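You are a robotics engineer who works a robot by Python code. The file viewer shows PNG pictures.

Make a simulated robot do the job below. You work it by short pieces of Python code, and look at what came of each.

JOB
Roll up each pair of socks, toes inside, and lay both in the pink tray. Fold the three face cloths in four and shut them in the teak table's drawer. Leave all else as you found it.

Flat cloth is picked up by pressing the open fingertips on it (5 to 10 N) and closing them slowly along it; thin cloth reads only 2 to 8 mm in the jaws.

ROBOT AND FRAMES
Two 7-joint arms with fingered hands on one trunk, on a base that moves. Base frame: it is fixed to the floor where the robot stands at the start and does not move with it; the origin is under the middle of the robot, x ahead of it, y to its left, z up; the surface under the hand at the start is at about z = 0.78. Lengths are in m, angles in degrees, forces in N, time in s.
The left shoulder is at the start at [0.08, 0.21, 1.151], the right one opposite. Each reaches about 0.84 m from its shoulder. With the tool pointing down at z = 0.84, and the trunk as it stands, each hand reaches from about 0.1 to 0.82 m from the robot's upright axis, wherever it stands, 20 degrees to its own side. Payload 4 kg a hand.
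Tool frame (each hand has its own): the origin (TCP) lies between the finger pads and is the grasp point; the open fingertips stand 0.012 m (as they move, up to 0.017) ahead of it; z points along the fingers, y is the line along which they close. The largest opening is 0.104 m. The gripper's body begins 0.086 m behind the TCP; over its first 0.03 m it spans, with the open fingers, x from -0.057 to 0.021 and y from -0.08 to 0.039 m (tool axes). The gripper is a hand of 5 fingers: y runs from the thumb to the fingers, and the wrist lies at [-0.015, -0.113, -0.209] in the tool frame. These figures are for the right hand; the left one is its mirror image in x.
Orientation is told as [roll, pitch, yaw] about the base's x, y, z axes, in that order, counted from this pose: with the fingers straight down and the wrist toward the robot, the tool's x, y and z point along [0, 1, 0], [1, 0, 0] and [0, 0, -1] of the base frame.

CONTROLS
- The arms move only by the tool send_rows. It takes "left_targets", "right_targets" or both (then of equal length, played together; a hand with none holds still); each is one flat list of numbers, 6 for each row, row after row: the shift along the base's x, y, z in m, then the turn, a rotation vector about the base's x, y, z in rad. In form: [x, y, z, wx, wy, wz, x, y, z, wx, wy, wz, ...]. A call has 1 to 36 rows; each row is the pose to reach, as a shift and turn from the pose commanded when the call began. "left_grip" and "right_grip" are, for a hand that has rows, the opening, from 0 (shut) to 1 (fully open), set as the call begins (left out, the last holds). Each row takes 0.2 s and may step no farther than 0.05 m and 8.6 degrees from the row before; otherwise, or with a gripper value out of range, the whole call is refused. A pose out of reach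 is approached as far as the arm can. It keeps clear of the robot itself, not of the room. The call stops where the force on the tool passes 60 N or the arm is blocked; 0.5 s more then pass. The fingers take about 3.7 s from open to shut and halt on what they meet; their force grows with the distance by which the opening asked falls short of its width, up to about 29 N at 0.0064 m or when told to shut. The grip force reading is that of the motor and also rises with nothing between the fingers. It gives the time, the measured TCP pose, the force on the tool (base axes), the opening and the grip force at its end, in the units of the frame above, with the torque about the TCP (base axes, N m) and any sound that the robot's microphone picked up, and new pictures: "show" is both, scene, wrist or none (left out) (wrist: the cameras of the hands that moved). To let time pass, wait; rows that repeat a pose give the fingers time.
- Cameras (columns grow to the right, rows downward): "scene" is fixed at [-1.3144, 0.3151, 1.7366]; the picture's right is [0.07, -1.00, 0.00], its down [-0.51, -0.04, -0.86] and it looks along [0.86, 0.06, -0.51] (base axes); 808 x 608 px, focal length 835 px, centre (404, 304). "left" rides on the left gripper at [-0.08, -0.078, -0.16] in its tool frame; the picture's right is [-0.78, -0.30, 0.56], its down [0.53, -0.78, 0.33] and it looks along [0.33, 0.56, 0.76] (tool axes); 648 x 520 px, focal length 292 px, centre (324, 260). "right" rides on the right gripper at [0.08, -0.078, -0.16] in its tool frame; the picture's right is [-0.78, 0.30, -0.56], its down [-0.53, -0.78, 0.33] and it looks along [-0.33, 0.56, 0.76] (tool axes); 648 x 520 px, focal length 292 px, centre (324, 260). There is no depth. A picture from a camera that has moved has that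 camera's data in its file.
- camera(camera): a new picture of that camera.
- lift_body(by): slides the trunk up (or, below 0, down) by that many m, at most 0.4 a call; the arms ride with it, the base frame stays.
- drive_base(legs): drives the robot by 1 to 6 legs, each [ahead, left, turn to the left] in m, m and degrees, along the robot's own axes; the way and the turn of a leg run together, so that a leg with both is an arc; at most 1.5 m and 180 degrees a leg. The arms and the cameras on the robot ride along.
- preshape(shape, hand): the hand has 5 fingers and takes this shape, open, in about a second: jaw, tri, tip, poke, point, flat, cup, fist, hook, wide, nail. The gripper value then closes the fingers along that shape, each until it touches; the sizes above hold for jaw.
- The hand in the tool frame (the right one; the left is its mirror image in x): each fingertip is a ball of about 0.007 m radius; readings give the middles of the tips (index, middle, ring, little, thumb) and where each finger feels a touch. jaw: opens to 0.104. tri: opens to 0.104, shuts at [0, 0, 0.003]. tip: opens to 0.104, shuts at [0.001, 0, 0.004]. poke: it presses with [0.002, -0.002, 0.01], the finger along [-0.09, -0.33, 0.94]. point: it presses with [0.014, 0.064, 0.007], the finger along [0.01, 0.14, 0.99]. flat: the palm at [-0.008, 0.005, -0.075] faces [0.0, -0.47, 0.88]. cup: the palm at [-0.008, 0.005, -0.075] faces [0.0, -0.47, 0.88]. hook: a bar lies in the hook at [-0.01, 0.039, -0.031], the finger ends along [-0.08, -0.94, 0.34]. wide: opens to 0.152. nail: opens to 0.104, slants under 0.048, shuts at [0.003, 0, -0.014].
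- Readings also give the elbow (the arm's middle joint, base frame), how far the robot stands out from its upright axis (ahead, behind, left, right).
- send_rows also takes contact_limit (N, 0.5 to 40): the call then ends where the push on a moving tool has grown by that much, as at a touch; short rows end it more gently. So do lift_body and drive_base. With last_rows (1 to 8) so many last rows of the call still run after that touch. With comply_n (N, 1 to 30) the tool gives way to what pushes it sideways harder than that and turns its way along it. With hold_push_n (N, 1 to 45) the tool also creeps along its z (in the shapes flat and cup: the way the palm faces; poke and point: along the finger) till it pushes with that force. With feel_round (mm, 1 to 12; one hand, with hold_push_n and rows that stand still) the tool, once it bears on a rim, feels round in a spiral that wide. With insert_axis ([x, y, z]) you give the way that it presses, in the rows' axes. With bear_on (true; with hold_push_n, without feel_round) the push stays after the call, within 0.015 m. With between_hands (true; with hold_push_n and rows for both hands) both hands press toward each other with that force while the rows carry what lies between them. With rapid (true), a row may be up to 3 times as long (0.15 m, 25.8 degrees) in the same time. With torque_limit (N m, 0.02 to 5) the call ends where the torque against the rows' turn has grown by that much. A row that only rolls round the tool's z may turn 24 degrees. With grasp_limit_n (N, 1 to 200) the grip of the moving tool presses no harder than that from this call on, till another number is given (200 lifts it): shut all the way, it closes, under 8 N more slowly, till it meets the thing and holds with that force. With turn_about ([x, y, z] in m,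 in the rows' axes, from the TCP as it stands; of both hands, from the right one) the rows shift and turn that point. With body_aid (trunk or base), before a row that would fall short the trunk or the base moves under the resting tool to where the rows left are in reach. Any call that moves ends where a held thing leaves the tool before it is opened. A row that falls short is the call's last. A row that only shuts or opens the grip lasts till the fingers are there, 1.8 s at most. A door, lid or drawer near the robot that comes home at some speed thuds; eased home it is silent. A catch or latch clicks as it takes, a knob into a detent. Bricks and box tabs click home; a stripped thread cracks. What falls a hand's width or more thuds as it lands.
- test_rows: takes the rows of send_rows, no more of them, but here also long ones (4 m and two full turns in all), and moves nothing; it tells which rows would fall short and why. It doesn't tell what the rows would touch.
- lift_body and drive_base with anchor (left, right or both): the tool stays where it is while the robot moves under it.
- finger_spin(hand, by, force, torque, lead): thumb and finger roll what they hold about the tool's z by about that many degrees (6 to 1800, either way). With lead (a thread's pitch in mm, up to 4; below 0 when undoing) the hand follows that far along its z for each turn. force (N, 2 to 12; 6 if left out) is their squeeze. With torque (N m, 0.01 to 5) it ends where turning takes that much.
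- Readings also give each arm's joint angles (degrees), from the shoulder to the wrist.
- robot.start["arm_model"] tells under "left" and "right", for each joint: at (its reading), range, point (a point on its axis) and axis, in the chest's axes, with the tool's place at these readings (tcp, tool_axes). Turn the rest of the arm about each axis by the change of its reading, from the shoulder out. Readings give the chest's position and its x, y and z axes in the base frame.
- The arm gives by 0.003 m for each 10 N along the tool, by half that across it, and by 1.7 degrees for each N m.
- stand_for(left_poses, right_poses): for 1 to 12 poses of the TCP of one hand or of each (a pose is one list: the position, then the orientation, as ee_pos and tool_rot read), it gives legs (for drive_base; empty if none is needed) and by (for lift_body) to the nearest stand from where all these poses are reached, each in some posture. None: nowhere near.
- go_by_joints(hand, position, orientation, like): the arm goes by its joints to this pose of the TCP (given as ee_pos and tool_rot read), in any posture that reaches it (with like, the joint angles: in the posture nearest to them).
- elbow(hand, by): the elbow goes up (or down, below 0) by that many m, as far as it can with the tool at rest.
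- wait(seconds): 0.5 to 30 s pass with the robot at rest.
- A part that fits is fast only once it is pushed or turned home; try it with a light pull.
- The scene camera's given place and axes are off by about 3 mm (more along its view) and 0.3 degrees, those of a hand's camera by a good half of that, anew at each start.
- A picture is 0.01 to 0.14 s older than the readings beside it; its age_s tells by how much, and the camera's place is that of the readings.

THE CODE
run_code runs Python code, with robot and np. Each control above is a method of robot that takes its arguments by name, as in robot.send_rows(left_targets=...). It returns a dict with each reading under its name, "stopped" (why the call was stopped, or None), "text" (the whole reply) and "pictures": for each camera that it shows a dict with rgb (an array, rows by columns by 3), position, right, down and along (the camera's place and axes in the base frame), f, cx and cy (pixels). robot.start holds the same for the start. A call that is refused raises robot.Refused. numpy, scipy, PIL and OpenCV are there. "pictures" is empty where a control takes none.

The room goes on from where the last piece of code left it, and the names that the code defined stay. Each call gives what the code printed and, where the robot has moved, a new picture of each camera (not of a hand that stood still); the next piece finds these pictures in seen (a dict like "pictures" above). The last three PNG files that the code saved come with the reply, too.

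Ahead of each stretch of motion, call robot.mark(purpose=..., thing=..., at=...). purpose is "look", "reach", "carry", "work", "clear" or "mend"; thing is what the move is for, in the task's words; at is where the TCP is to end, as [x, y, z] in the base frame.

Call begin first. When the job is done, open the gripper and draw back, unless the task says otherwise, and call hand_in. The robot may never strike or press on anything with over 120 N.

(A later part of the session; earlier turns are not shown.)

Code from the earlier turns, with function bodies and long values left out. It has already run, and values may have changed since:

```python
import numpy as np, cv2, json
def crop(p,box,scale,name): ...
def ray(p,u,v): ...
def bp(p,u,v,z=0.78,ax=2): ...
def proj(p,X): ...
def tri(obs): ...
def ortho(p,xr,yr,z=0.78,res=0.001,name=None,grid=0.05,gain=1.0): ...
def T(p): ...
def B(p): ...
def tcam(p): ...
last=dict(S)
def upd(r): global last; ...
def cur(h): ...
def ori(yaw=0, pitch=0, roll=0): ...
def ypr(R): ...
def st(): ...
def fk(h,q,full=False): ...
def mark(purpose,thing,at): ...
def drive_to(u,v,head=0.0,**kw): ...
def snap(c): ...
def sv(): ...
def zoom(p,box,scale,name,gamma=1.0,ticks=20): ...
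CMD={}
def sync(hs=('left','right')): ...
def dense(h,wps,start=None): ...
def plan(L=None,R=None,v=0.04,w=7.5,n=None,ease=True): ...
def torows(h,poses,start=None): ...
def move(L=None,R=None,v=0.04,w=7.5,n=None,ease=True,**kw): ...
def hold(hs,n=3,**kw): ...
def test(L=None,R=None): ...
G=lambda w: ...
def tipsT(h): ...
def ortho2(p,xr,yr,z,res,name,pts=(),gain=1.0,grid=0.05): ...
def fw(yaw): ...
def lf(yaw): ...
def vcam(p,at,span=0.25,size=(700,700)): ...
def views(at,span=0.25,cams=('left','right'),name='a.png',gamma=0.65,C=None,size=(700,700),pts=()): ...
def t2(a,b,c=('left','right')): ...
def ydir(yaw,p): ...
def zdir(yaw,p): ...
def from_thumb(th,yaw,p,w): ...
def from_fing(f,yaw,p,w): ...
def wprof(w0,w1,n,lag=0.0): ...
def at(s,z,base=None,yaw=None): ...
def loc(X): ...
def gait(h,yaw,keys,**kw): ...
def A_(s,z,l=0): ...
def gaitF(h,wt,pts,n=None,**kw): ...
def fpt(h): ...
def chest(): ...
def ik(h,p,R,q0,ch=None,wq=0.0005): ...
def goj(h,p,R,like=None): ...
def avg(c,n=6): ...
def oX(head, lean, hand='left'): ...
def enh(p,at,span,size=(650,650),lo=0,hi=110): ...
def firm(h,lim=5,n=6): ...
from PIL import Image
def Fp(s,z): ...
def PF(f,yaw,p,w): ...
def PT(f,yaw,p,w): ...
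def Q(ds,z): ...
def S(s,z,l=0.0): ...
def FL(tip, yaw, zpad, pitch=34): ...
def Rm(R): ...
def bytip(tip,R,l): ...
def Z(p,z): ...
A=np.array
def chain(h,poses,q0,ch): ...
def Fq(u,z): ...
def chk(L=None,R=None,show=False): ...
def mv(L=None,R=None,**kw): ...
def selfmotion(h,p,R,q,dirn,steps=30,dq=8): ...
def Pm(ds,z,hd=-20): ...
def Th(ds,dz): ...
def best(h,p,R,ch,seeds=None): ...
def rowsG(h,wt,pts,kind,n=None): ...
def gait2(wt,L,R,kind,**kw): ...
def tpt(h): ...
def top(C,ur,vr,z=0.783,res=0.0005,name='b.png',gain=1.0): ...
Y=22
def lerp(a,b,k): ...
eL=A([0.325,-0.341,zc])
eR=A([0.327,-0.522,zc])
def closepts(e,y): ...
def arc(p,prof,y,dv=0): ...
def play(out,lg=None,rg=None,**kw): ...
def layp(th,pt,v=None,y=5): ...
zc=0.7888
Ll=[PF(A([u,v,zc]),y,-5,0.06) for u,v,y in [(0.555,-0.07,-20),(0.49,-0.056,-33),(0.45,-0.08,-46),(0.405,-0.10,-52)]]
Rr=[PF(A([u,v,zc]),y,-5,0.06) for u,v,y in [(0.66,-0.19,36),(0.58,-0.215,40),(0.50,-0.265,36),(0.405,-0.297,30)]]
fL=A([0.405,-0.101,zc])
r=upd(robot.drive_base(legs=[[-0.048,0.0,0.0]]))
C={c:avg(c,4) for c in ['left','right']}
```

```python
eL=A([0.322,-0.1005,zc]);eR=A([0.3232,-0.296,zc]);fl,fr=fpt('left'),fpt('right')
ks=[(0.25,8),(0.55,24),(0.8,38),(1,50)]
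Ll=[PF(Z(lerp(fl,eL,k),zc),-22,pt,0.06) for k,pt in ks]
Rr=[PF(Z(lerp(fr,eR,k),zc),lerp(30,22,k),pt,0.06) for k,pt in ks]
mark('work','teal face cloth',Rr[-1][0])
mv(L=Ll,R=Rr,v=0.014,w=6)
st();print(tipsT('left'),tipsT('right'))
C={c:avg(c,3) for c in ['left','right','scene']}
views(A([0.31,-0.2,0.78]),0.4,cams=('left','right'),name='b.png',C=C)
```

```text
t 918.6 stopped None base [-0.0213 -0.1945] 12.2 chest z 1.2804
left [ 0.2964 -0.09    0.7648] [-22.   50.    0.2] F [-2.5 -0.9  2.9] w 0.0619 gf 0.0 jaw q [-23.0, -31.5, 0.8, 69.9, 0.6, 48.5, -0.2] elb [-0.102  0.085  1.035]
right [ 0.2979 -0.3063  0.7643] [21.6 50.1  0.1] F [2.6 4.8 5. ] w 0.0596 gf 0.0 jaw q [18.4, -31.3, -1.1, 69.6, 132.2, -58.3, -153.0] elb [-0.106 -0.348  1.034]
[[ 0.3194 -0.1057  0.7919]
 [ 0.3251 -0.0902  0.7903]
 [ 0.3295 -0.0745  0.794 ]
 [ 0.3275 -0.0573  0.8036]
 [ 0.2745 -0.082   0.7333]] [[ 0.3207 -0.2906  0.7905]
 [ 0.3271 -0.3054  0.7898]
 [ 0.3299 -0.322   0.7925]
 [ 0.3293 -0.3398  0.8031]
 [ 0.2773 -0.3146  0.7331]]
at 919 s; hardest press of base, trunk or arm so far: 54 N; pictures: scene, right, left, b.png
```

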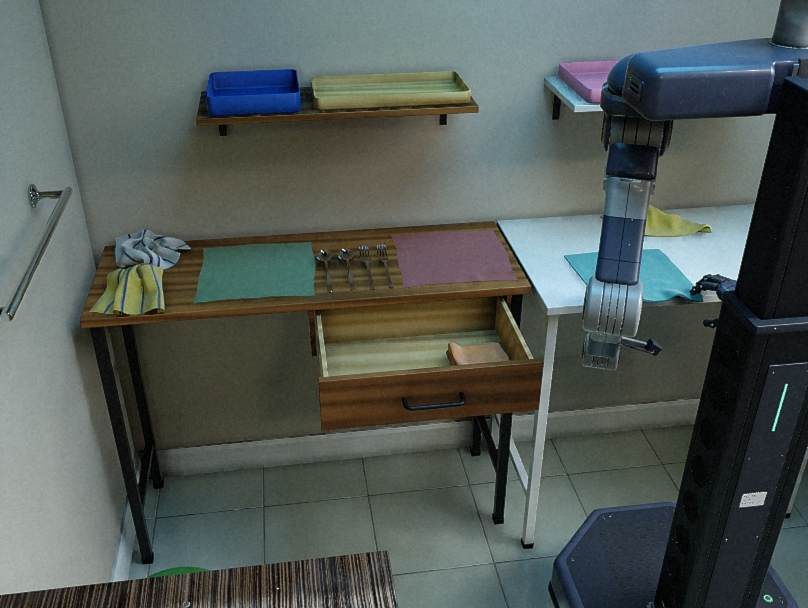

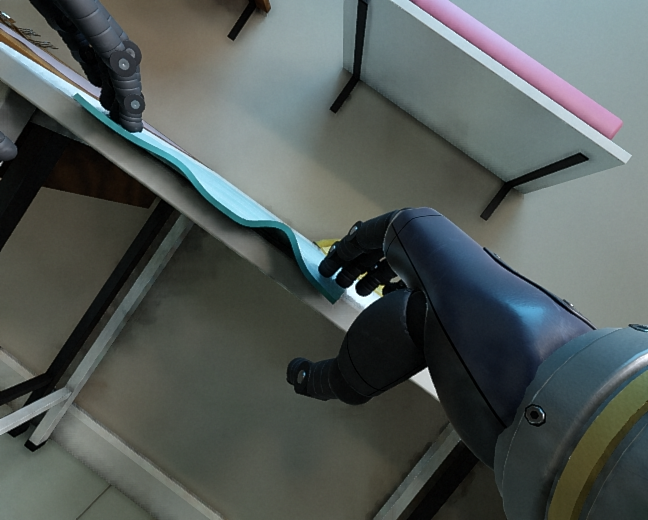

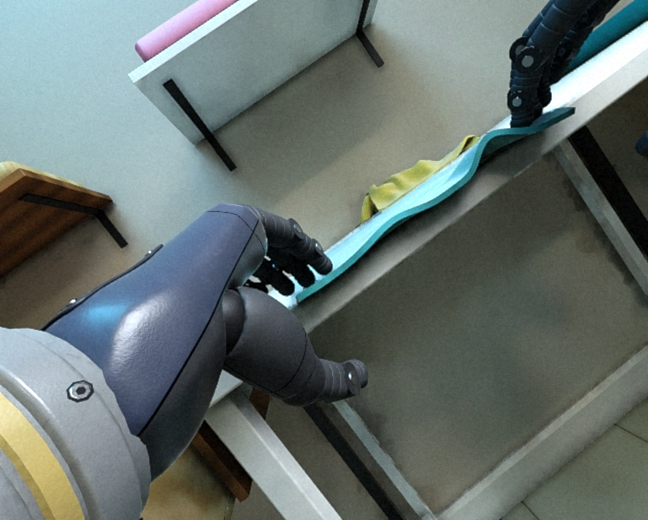

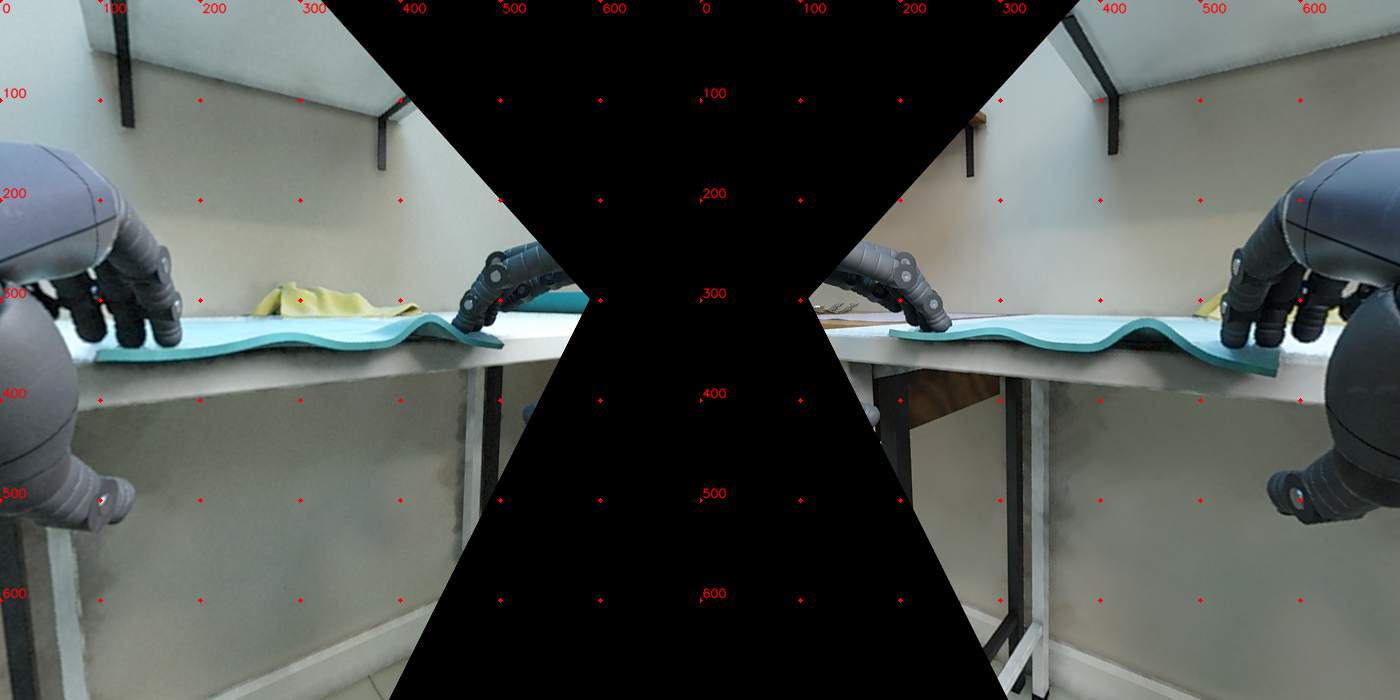

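```python
t2((96,358),(191,334));t2((502,346),(576,372));t2((425,320),(445,325))
```

```text
[ 0.3085 -0.0771  0.7842] err 0.0007
[ 0.3034 -0.3123  0.7772] err 0.0001
[ 0.3114 -0.2533  0.7957] err 0.0002
at 919 s; hardest press of base, trunk or arm so far: 54 N; pictures: none, as the robot has not moved
```

```python
eL=A([0.322,-0.104,zc]);eR=A([0.3232,-0.293,zc]);fl,fr=fpt('left'),fpt('right')
def step(f,e,d,y): return [PF(f+A([0.002,0,0.009]),y,50,0.06),PF(e+A([d-0.002,0,0.010]),y,50,0.06),PF(e+A([d,0,0.003]),y,50,0.06),PF(e+A([d,0,-0.0005]),y,50,0.06)]
mark('mend','teal face cloth',PF(eR,22,50,0.06)[0])
mv(L=step(fl,eL,0.017,-22),R=step(fr,eR,0.012,22),v=0.008)
mv(L=[PF(eL-A([0,0,0.0005]),-22,50,0.06)],R=[PF(eR-A([0,0,0.0005]),22,50,0.06)],v=0.008)
st();print(tipsT('left')[:2],tipsT('right')[:2])
C={c:avg(c,3) for c in ['left','right']}
views(A([0.31,-0.2,0.78]),0.4,cams=('left','right'),name='b.png',C=C)
```

```text
t 921.8 stopped None base [-0.0212 -0.1945] 12.2 chest z 1.2804
left [ 0.2971 -0.0939  0.7644] [-22.   49.8   0.3] F [-1.  -2.4  2.3] w 0.0617 gf 0.1 jaw q [-22.4, -31.3, 0.0, 70.0, 0.8, 48.1, -0.6] elb [-0.102  0.083  1.034]
right [ 0.2979 -0.3033  0.7635] [21.7 50.1  0.2] F [2.5 4.1 4.3] w 0.0601 gf 0.0 jaw q [19.6, -31.3, -1.7, 69.4, 131.4, -58.7, -152.9] elb [-0.105 -0.346  1.034]
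[[ 0.3202 -0.1091  0.7895]
 [ 0.3256 -0.0931  0.7902]] [[ 0.3203 -0.2885  0.7908]
 [ 0.3276 -0.3042  0.7905]]
at 922 s; hardest press of base, trunk or arm so far: 54 N; pictures: scene, right, left, b.png
```

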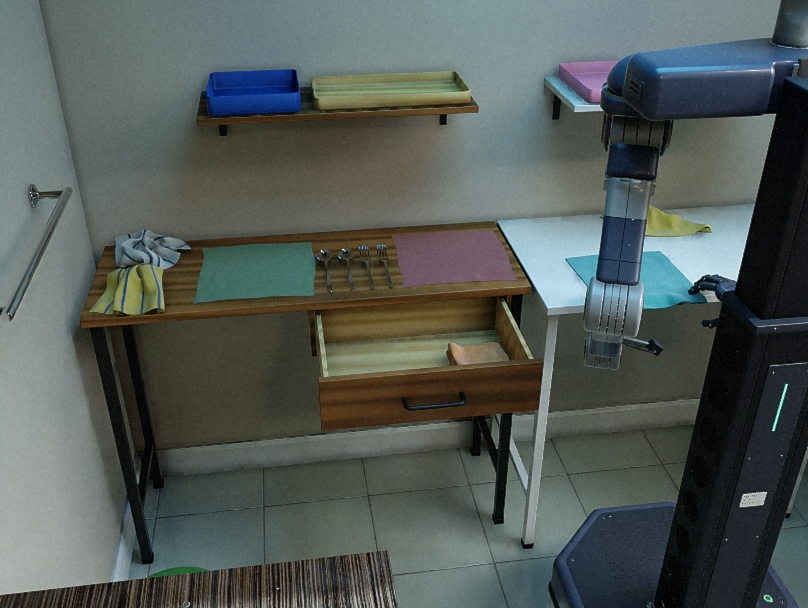

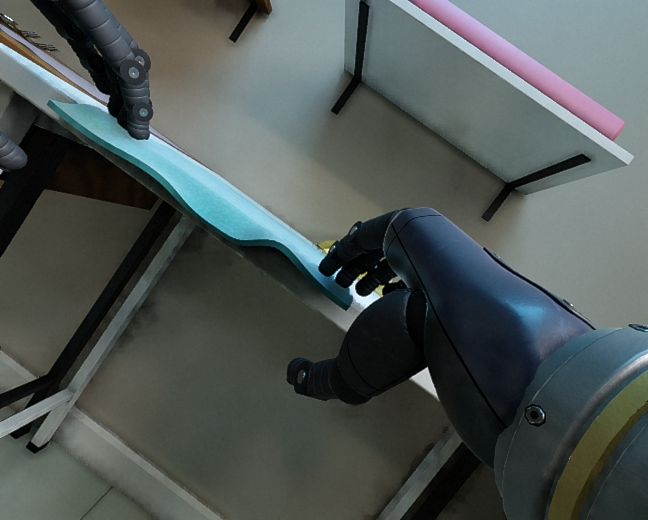

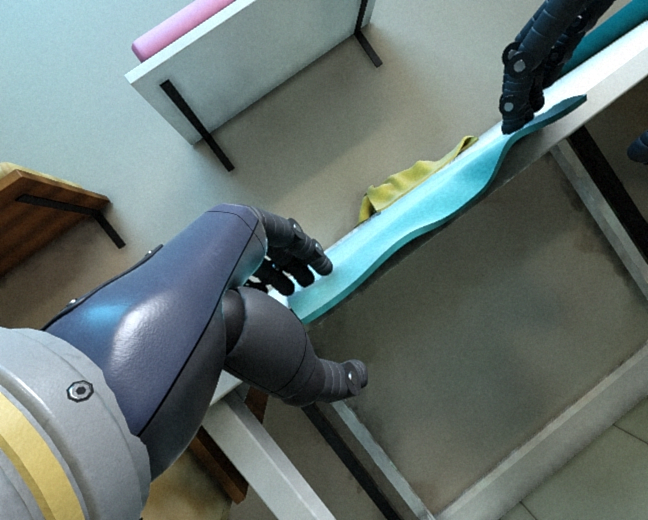

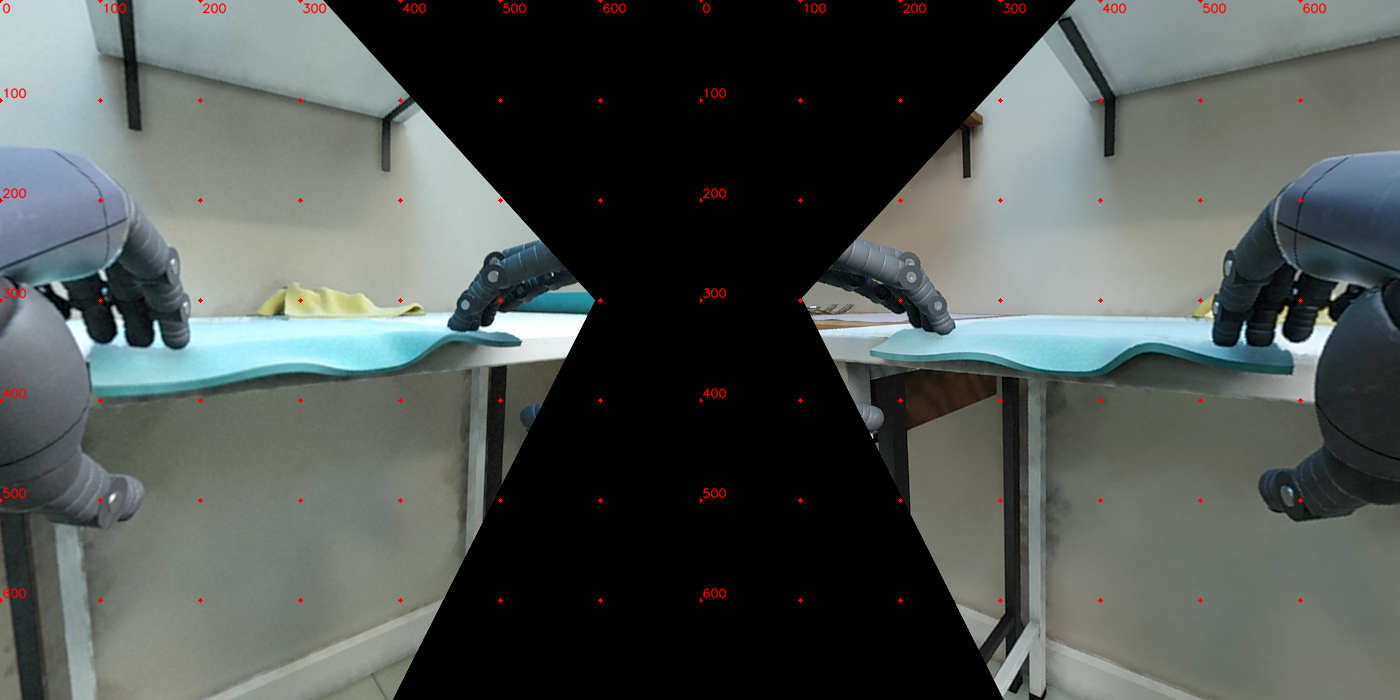

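```python
t2((91,392),(171,352));t2((520,343),(592,369))
mark('reach','teal face cloth',eR)
gait2(0.0,closepts(eL,-22),closepts(eR,22),'f',grasp_limit_n=12);firm('left');firm('right')
st()
C={c:avg(c,3) for c in ['left','right']}
views(A([0.31,-0.2,0.79]),0.4,cams=('left','right'),name='b.png',C=C)
```

```text
[ 0.2924 -0.0769  0.773 ] err 0.0013
[ 0.294  -0.3169  0.7801] err 0.0002
left grip 12.7 0.0 [[-0.0075, 0.005, 0.0051], [0.0113, 0.0046, 0.0044], [0.0257, -0.0003, 0.0019], [0.0422, 0.0013, -0.0123], [-0.0003, -0.0097, 0.0035]]
right grip 12.2 0.0 [[0.0079, 0.0034, 0.0049], [-0.011, 0.0037, 0.0041], [-0.0266, 0.0, 0.0], [-0.0435, 0.0016, -0.0115], [0.0002, -0.01, 0.0039]]
t 925.9 stopped None base [-0.0213 -0.1945] 12.2 chest z 1.2817
left [ 0.3121 -0.0993  0.7905] [-21.9  53.8   0.1] F [-2.4 -1.7  1.3] w 0.0 gf 12.7 jaw q [-22.5, -30.7, 0.3, 72.2, 0.6, 49.3, -0.4] elb [-0.1    0.082  1.034]
right [ 0.3122 -0.2976  0.7904] [21.6 54.   0.4] F [0.4 4.5 1.7] w 0.0 gf 12.2 jaw q [19.4, -31.2, -3.3, 71.9, 133.7, -59.2, -153.0] elb [-0.105 -0.347  1.036]
at 926 s; hardest press of base, trunk or arm so far: 54 N; pictures: scene, right, left, b.png
```

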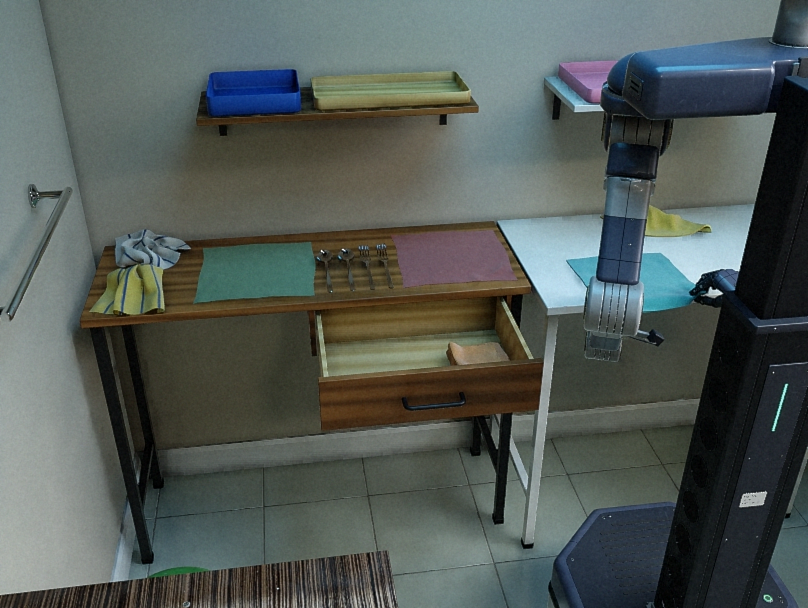

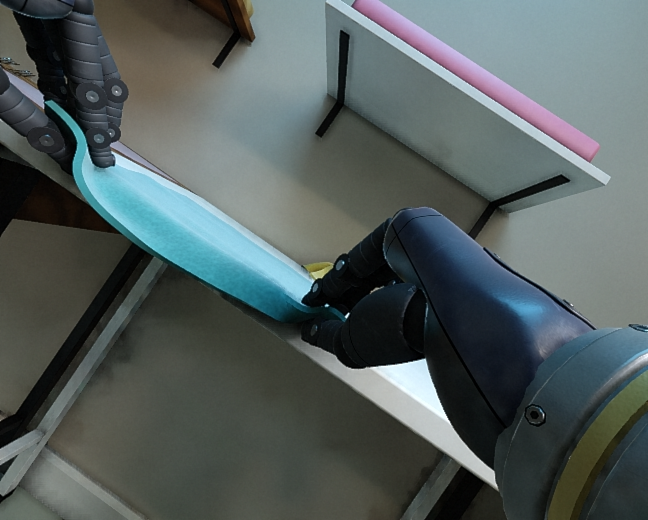

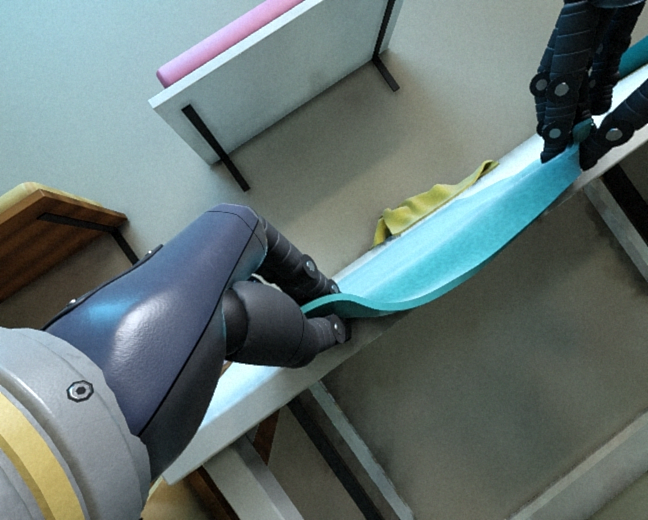

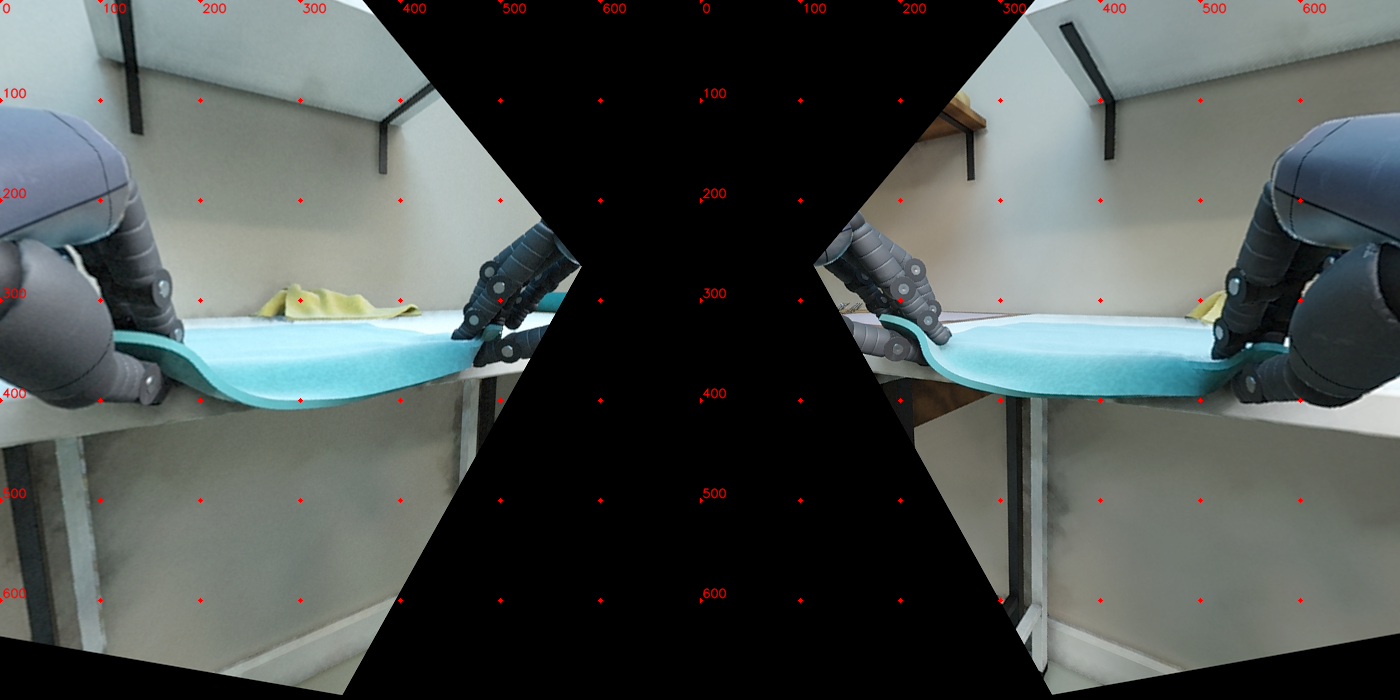

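```python
pL=CMD['left'][0].copy();pR=CMD['right'][0].copy()
prof1=[(0.008,0.812,44,0.0),(0.024,0.838,30,0.1),(0.06,0.872,14,0.3),(0.11,0.892,2,0.5),(0.15,0.872,-3,0.75),(0.172,0.84,-4,0.9)]
Ll=arc(pL,prof1,-22,0.006);Rr=arc(pR,prof1,22,0.008)
mark('work','teal face cloth',Rr[-1][0])
mv(L=Ll,R=Rr,v=0.02)
st()
C={c:avg(c,3) for c in ['left','right','scene']}
top({'left':C['left'],'right':C['right']},(0.36,0.64),(-0.36,-0.02),z=0.783,res=0.0005)
```

```text
right hand would fall short: row 4, 5, 6 (row 4: joint 1, 5 at its end (1 is at the shoulder); short by 0.056 m and 13.0 degrees; another posture of the arm reaches the last pose; with body_aid the robot looks for a place from which the rows are in reach)
left fingertips at the last pose, as now bent (base frame): [[0.496, 0.004, 0.836], [0.499, 0.022, 0.837], [0.497, 0.039, 0.84], [0.503, 0.053, 0.853], [0.483, 0.014, 0.838]]
right fingertips at the last pose, as now bent (base frame): [[0.535, -0.17, 0.835], [0.545, -0.185, 0.835], [0.551, -0.201, 0.84], [0.563, -0.212, 0.852], [0.527, -0.185, 0.837]]
Traceback (most recent call last):
  File "code303", line 5, in <module>
    mv(L=Ll,R=Rr,v=0.02)
    ~~^^^^^^^^^^^^^^^^^^
  File "code208", line 12, in mv
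    chk(L,R);return move(L=L,R=R,**kw)
    ~~~^^^^^
  File "code208", line 10, in chk
    if not t.startswith('every row'): raise RuntimeError('rows fall short')
                                      ^^^^^^^^^^^^^^^^^^^^^^^^^^^^^^^^^^^^^
RuntimeError: rows fall short
at 926 s; hardest press of base, trunk or arm so far: 54 N; pictures: scene
```

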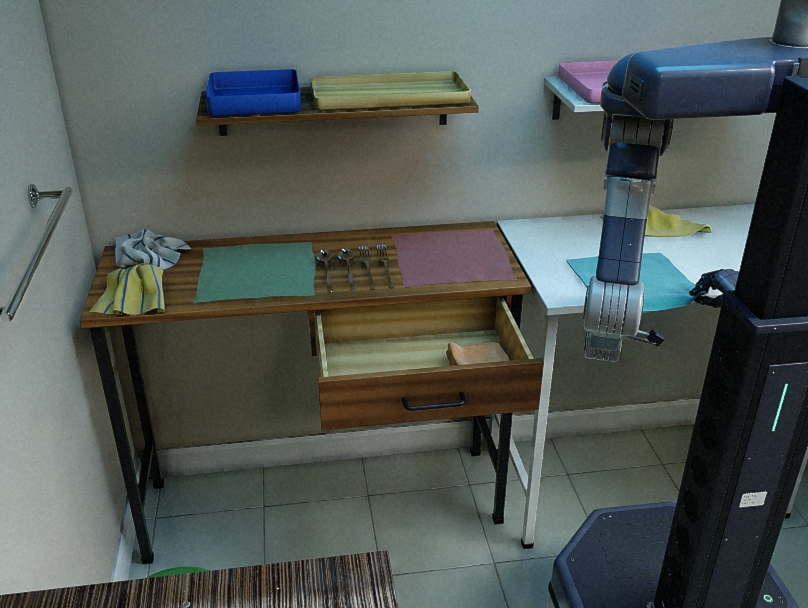

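```python
def tst(L,R,v=0.02,w=7.5):
    o=plan(L,R,v,w);a={h+'_targets':torows(h,o[h][:36]) for h in o}
    t=robot.test_rows(**a)['text'];print(len(list(o.values())[0]),t.split('\n')[0][:260]);return t.startswith('every')
tst(Ll,Rr)
profs={'early':[(0.006,0.808,38,0.0),(0.02,0.83,18,0.1),(0.06,0.868,4,0.3),(0.11,0.888,-1,0.5),(0.15,0.872,-3,0.75),(0.172,0.84,-4,0.9)]}
for k,pf in profs.items():
    print(k);tst(arc(pL,pf,-22,0.006),arc(pR,pf,22,0.008))
for y in (28,34):
    Rv=[(p,ori(yy,pt)) for (p,_),(a_,b_,pt,c_),yy in zip(Rr,prof1,[y,y,y,y-3,24,22])]
    print(y);tst(Ll,Rv)
q=A(last['right_joint angles'])
for pp,RR in plan(None,Rr,0.02)['right'][::2]:
    q,e1,a1,pts=ik('right',pp,RR,q);print(q.round(0),round(e1,3),pts[3].round(2))
```

```text
17 every row is in reach
early
19 every row is in reach
28
17 every row is in reach
34
17 every row is in reach
[  19.  -32.   -4.   74.  133.  -57. -152.] 0.0 [-0.11 -0.35  1.04]
[  13.  -36.   -4.   89.  125.  -39. -141.] 0.0 [-0.13 -0.36  1.05]
[ 21. -37. -11. 105.  75. -29. -95.] 0.0 [-0.13 -0.34  1.05]
[ 43. -34. -29. 113.  31. -44. -61.] 0.0 [-0.08 -0.29  1.04]
[ 51. -21. -48. 113.   9. -59. -35.] 0.0 [-0.03 -0.32  1.01]
[ 41.   3. -54. 107.   8. -71.  -8.] 0.0 [ 0.05 -0.42  0.98]
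[ 34.  15. -53.  97.  13. -71.  -0.] 0.0 [ 0.1  -0.45  0.99]
[ 30.  20. -52.  88.  15. -67.   1.] 0.0 [ 0.13 -0.46  0.99]
[ 29.  20. -52.  85.  15. -65.   1.] 0.0 [ 0.13 -0.46  1.  ]
at 926 s; hardest press of base, trunk or arm so far: 54 N; pictures: scene
```

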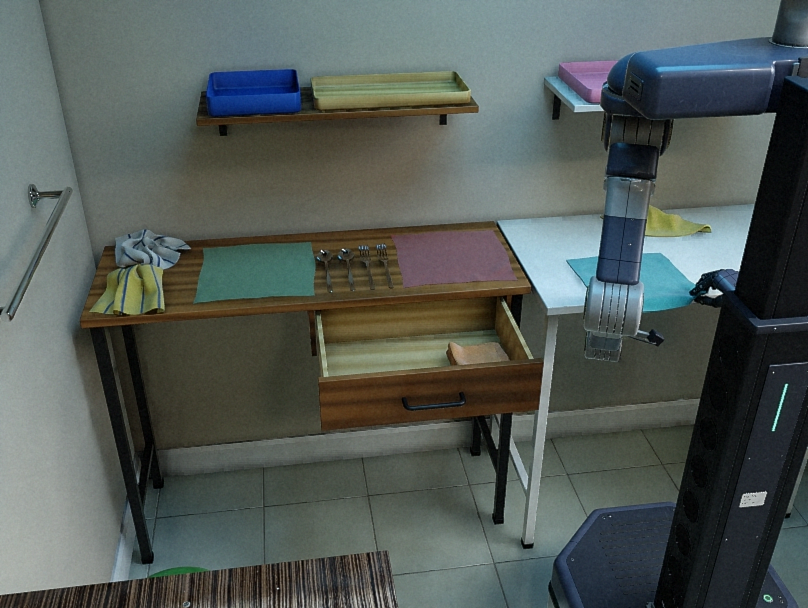

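```python
def mv(L=None,R=None,v=0.04,w=7.5,n=None,ease=True,**kw):
    o=plan(L,R,v,w,n,ease);N=len(list(o.values())[0]);idx=np.unique(np.linspace(0,N-1,min(N,36)).round().astype(int))
    t=robot.test_rows(**{h+'_targets':torows(h,[o[h][i] for i in idx]) for h in o})['text']
    if not t.startswith('every row'): print(t);raise RuntimeError('rows fall short')
    return play(o,**kw)
Rv=[(p,ori(yy,pt)) for (p,_),(a_,b_,pt,c_),yy in zip(Rr,prof1,[26,27,27,24,22,22])]
mv(L=Ll,R=Rv,v=0.02)
st()
C={c:avg(c,3) for c in ['left','right','scene']}
top({'left':C['left'],'right':C['right']},(0.36,0.64),(-0.36,-0.02),z=0.783,res=0.0005)
```

```text
t 930.6 stopped None base [-0.0212 -0.1945] 12.2 chest z 1.2811
left [ 0.4842 -0.0947  0.8407] [-22.1  -4.   -0.2] F [-0.3 -2.7 -0.6] w 0.0 gf 12.2 jaw q [-28.2, 14.7, 22.3, 86.4, 4.2, -68.3, -17.6] elb [ 0.106 -0.017  0.986]
right [ 0.4853 -0.29    0.8406] [22.2 -3.8  0. ] F [-2.   2.8  0.5] w 0.0 gf 12.2 jaw q [-1.3, 14.1, -10.9, 86.3, 8.4, -67.3, -10.4] elb [ 0.112 -0.404  0.985]
at 931 s; hardest press of base, trunk or arm so far: 54 N; pictures: scene, right, left, b.png
```

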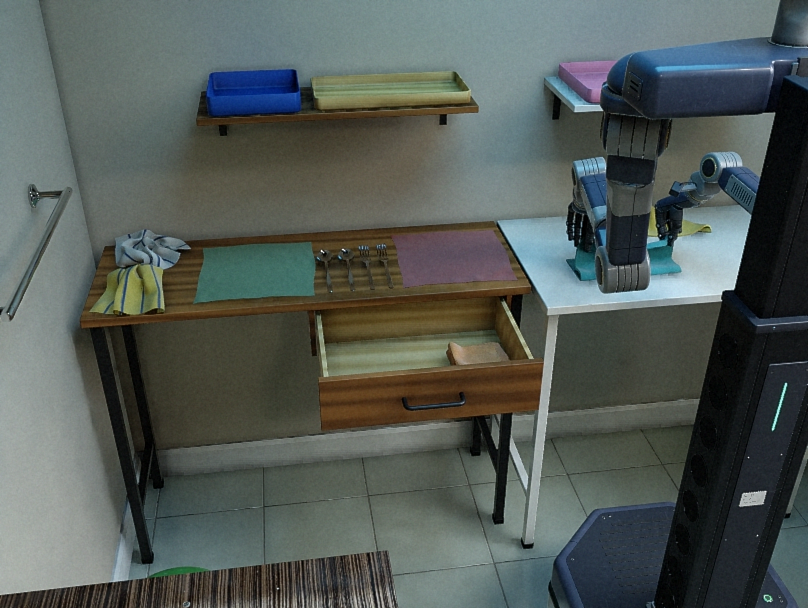

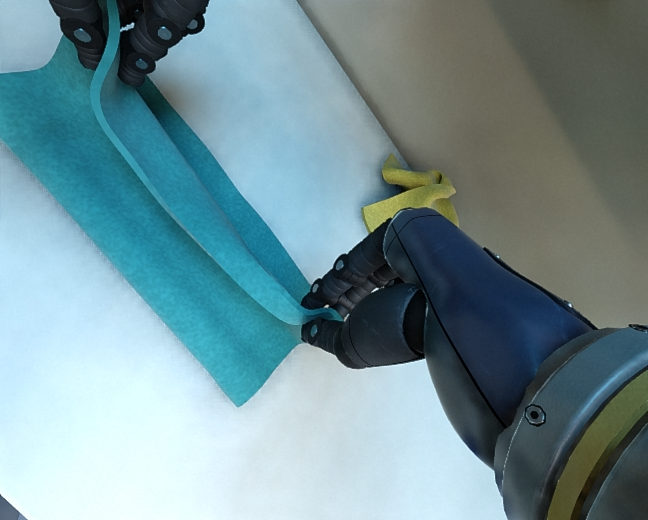

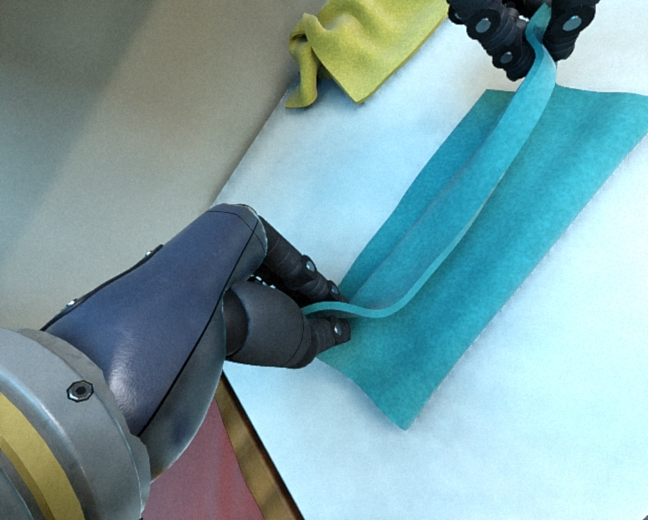

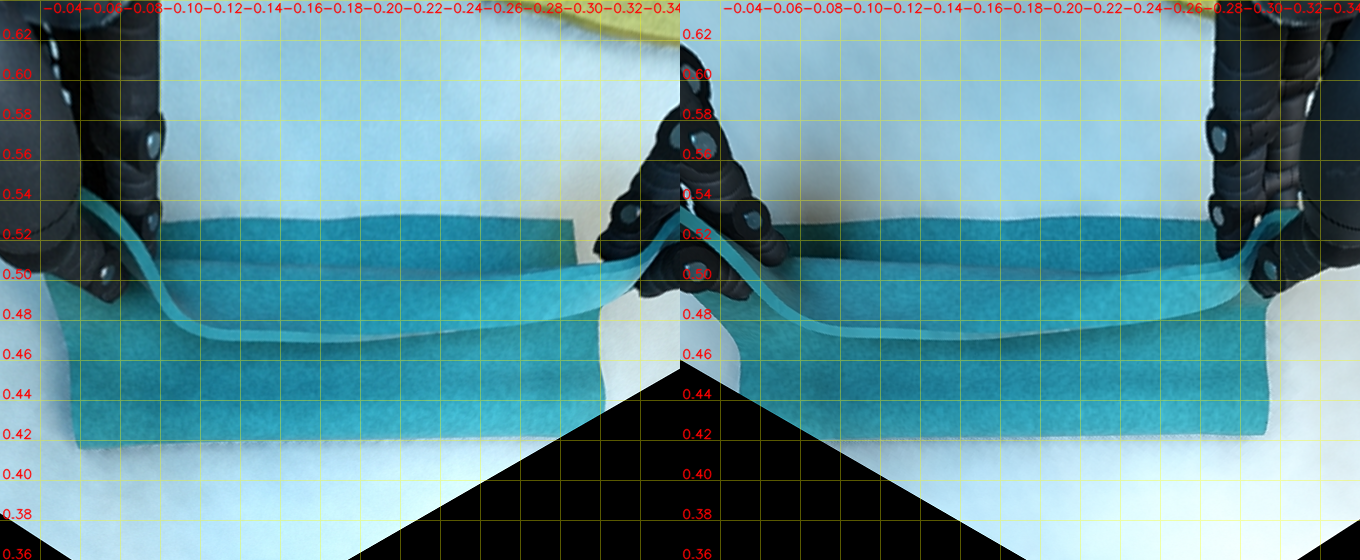

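```python
for z in (0.80,0.82,0.84):
    pass
Image.fromarray(np.vstack([np.hstack([ortho2(C[c],(0.40,0.54),(-0.36,-0.02),z,0.0005,None,grid=0.02) for c in ('left','right')]) for z in (0.80,0.82,0.84)])).save('b.png')
views(A([0.47,-0.2,0.81]),0.34,cams=('left','right'),name='a.png',C=C)
```

```text
at 931 s; hardest press of base, trunk or arm so far: 54 N; pictures: b.png, a.png
```

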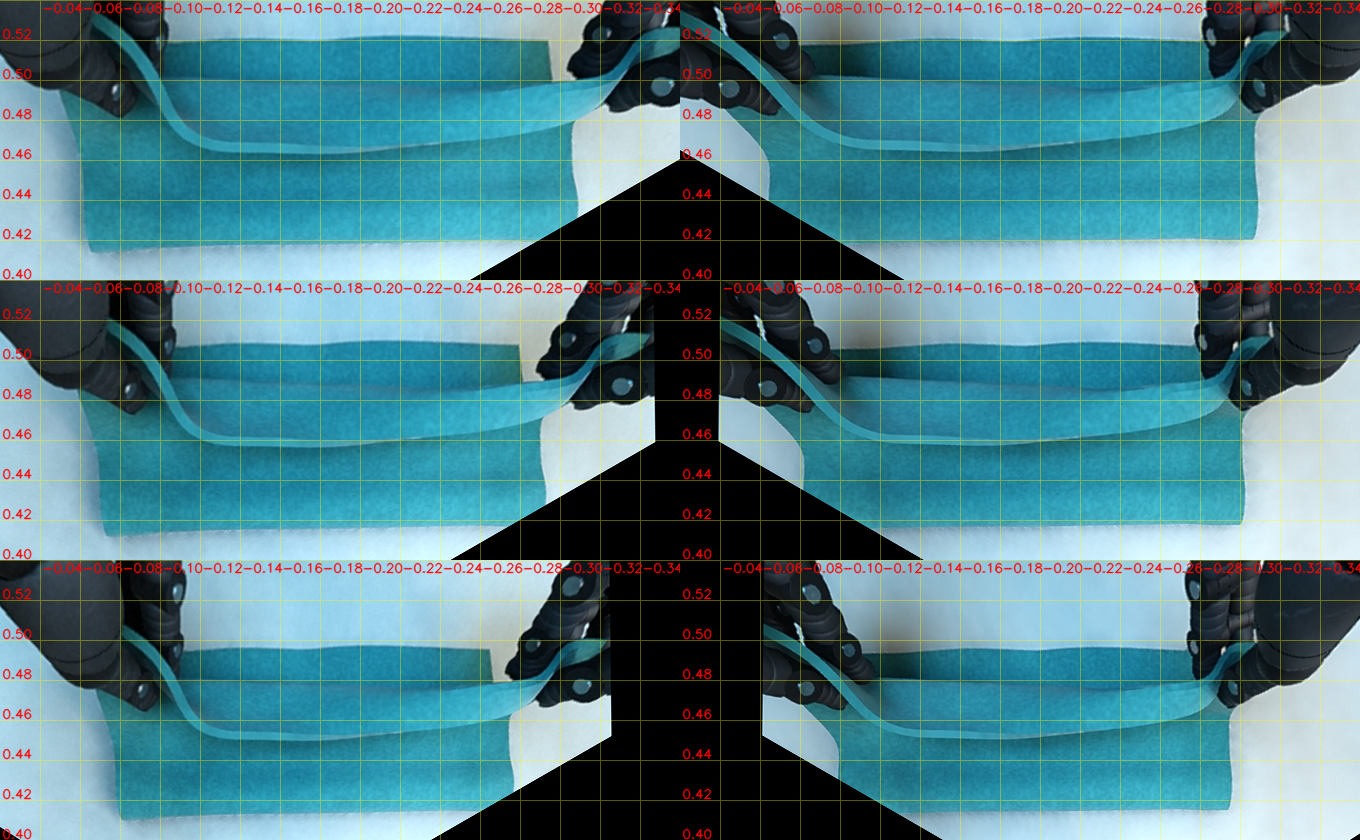

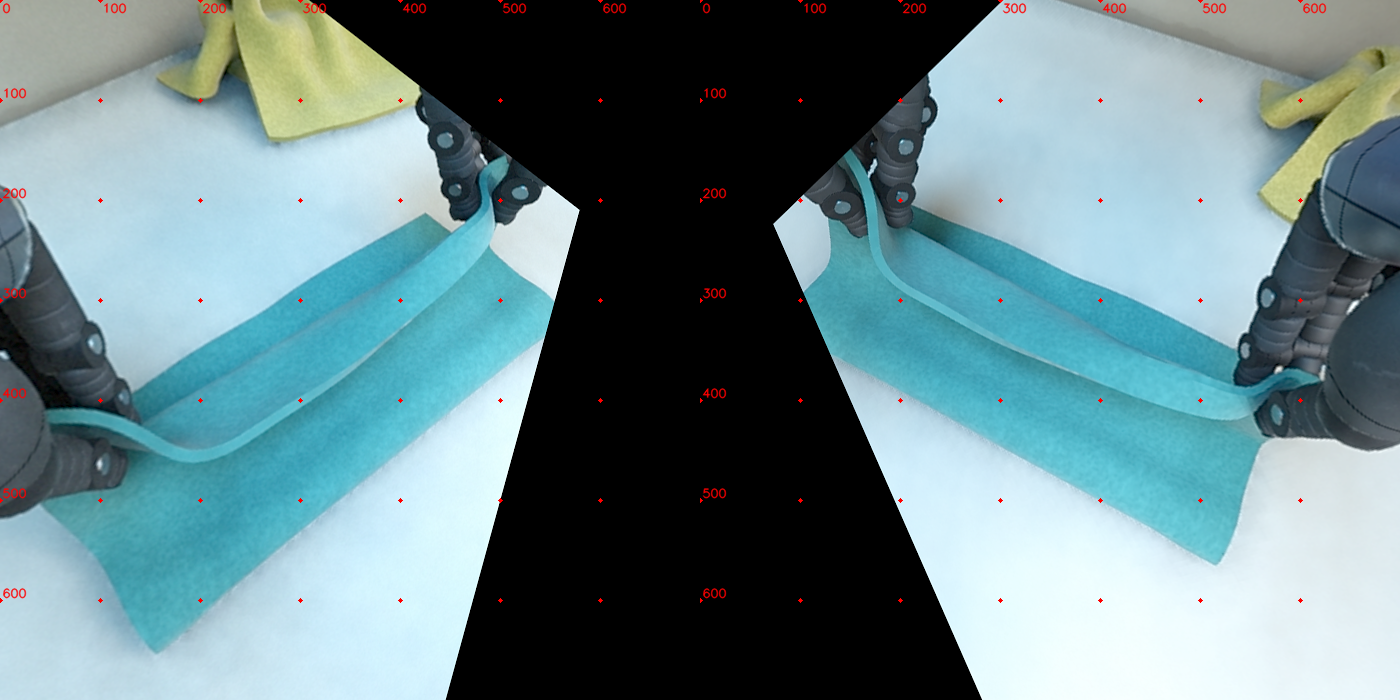

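```python
vL,vR=-0.0925,-0.2895
pf=[(0.462,0.861,-4),(0.436,0.878,-4),(0.428,0.866,-4),(0.446,0.846,-4),(0.468,0.826,-5),(0.488,0.812,-5),(0.499,0.803,-4)]
Ll=[(A([u-0.001,vL,z]),ori(-22,pt)) for u,z,pt in pf];Rr=[(A([u+0.001,vR,z]),ori(22,pt)) for u,z,pt in pf]
mark('work','teal face cloth',Rr[-1][0])
mv(L=Ll,R=Rr,v=0.012)
st()
C={c:avg(c,3) for c in ['left','right','scene']}
top({'left':C['left'],'right':C['right']},(0.36,0.60),(-0.36,-0.02),z=0.786,res=0.0005)
views(A([0.47,-0.2,0.80]),0.34,cams=('left','right'),name='a.png',C=C)
```

```text
t 935.1 stopped None base [-0.0213 -0.1945] 12.2 chest z 1.2811
left [ 0.4987 -0.0928  0.8041] [-21.9  -4.3   0. ] F [-1.4 -1.2  1. ] w 0.0 gf 12.3 jaw q [-26.2, 16.3, 21.6, 77.5, 4.4, -61.5, -19.3] elb [ 0.114 -0.018  0.988]
right [ 0.5005 -0.2893  0.8035] [22.2 -4.1  0. ] F [-1.9  2.3  2.9] w 0.0 gf 11.8 jaw q [-1.7, 15.9, -10.8, 77.0, 9.1, -60.2, -11.5] elb [ 0.121 -0.404  0.987]
at 935 s; hardest press of base, trunk or arm so far: 54 N; pictures: scene, right, left, b.png, a.png
```

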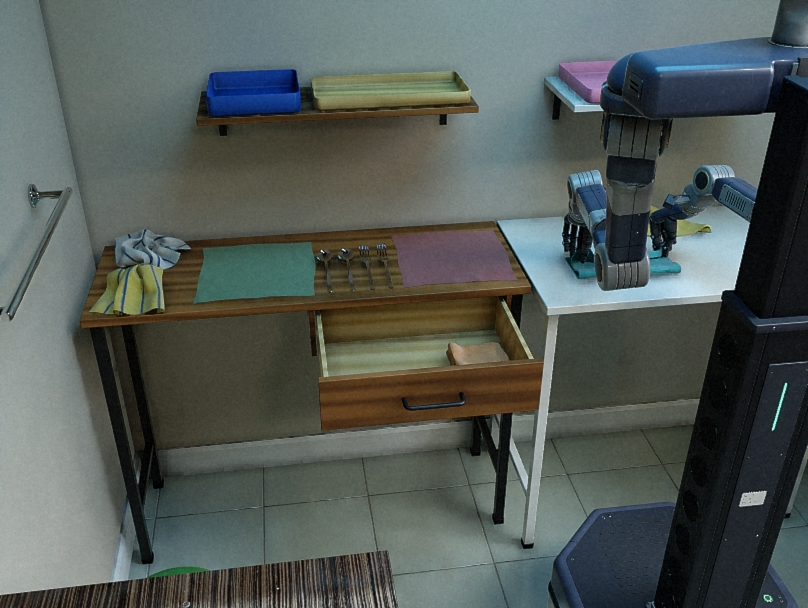

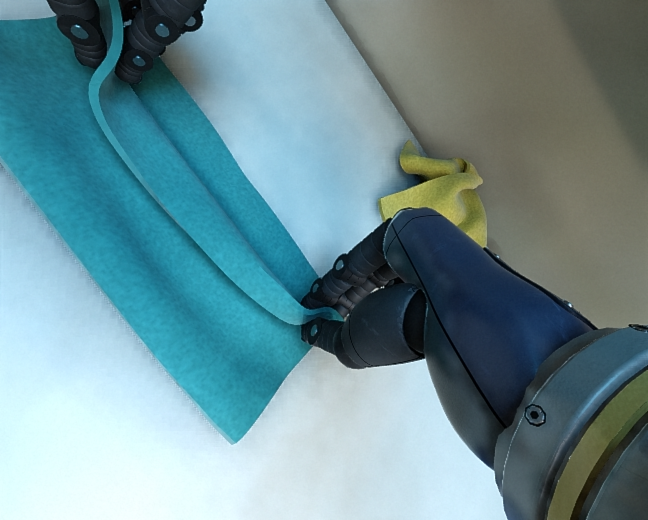

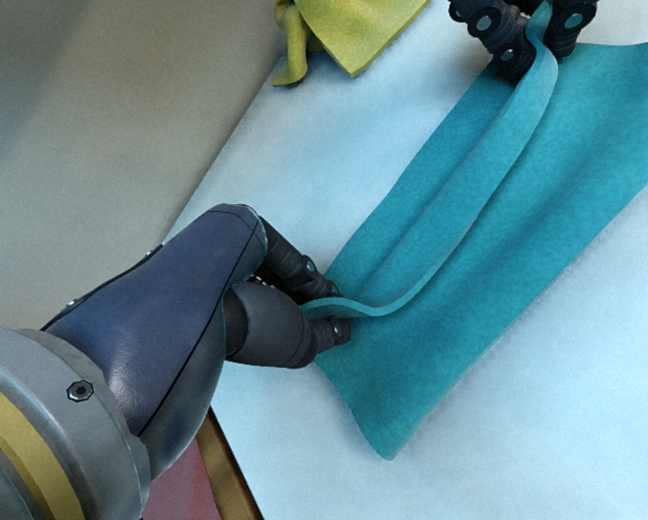

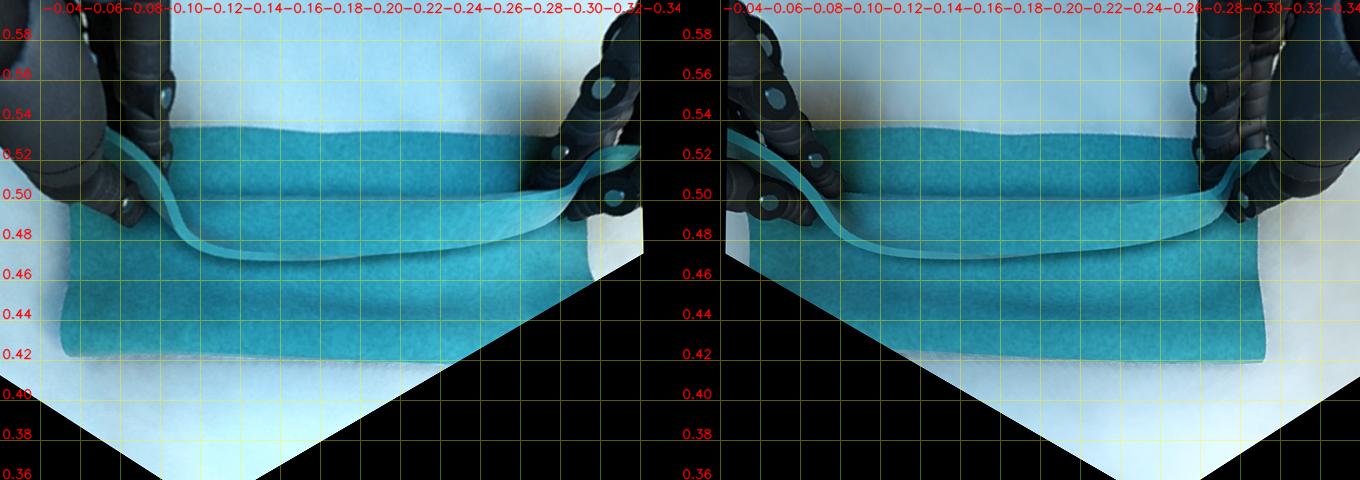

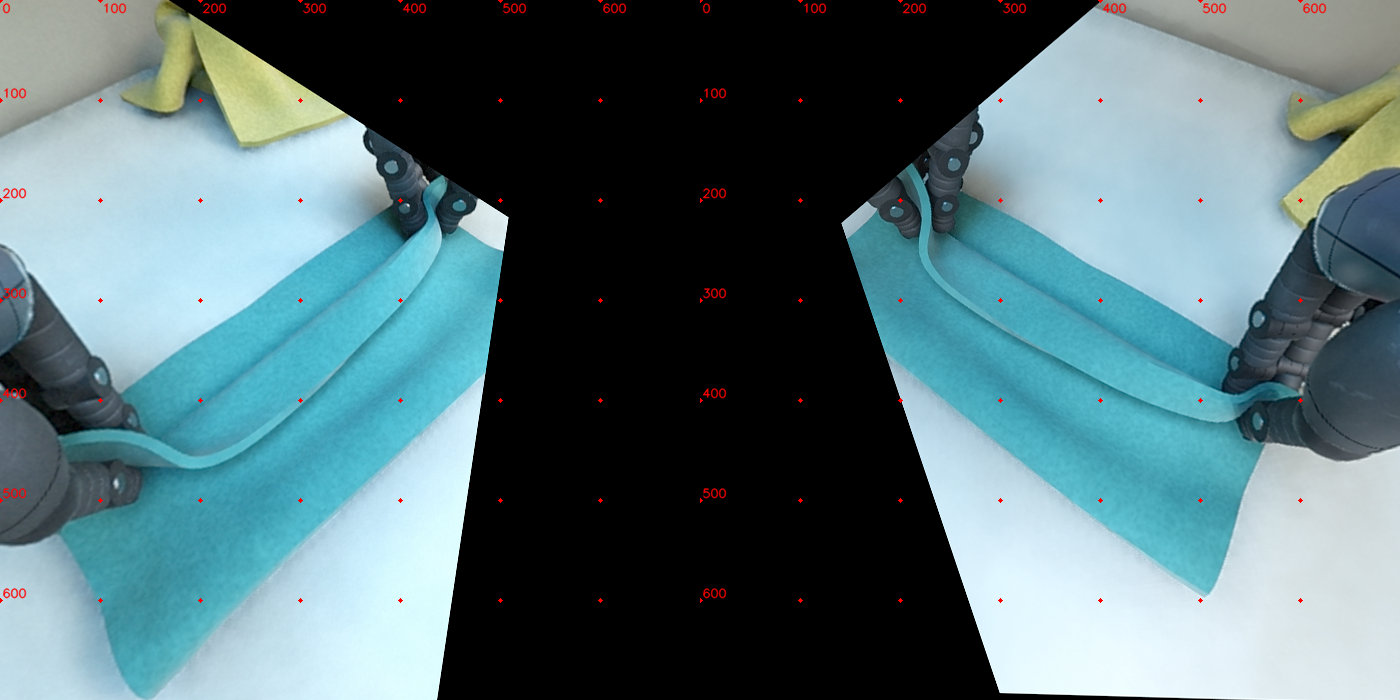

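```python
tL,tR=tpt('left'),tpt('right');print(tL,tR)
mark('clear','teal face cloth',tR+A([0.025,0.01,0.01]))
gait2(0.04,[(Z(tL,0.7955),2,-22),(Z(tL,0.7945),10,-22),(Z(tL,0.794),16,-22)],[(Z(tR,0.7955),2,22),(Z(tR,0.7945),10,22),(Z(tR,0.794),16,22)],'t',grasp_limit_n=200)
st()
C={c:avg(c,3) for c in ['left','right','scene']}
top({'left':C['left'],'right':C['right']},(0.36,0.60),(-0.36,-0.02),z=0.786,res=0.0005)
```

```text
[ 0.4909 -0.0896  0.8005] [ 0.4929 -0.2924  0.8005]
t 938.0 stopped None base [-0.0212 -0.1945] 12.2 chest z 1.2811
left [ 0.5157 -0.0996  0.8057] [-21.8  15.9   0.1] F [-1.7 -0.9 -0.3] w 0.0405 gf 0.0 jaw q [-26.6, 5.9, 21.0, 79.8, 20.0, -35.4, -28.2] elb [0.066 0.006 0.981]
right [ 0.5171 -0.2819  0.8046] [22.  16.1  0.1] F [ 0.1  2.  -0.3] w 0.0248 gf 0.6 jaw q [0.9, 6.0, -10.0, 79.2, 20.0, -34.1, -23.7] elb [ 0.069 -0.406  0.981]
at 938 s; hardest press of base, trunk or arm so far: 54 N; pictures: scene, right, left, b.png
```

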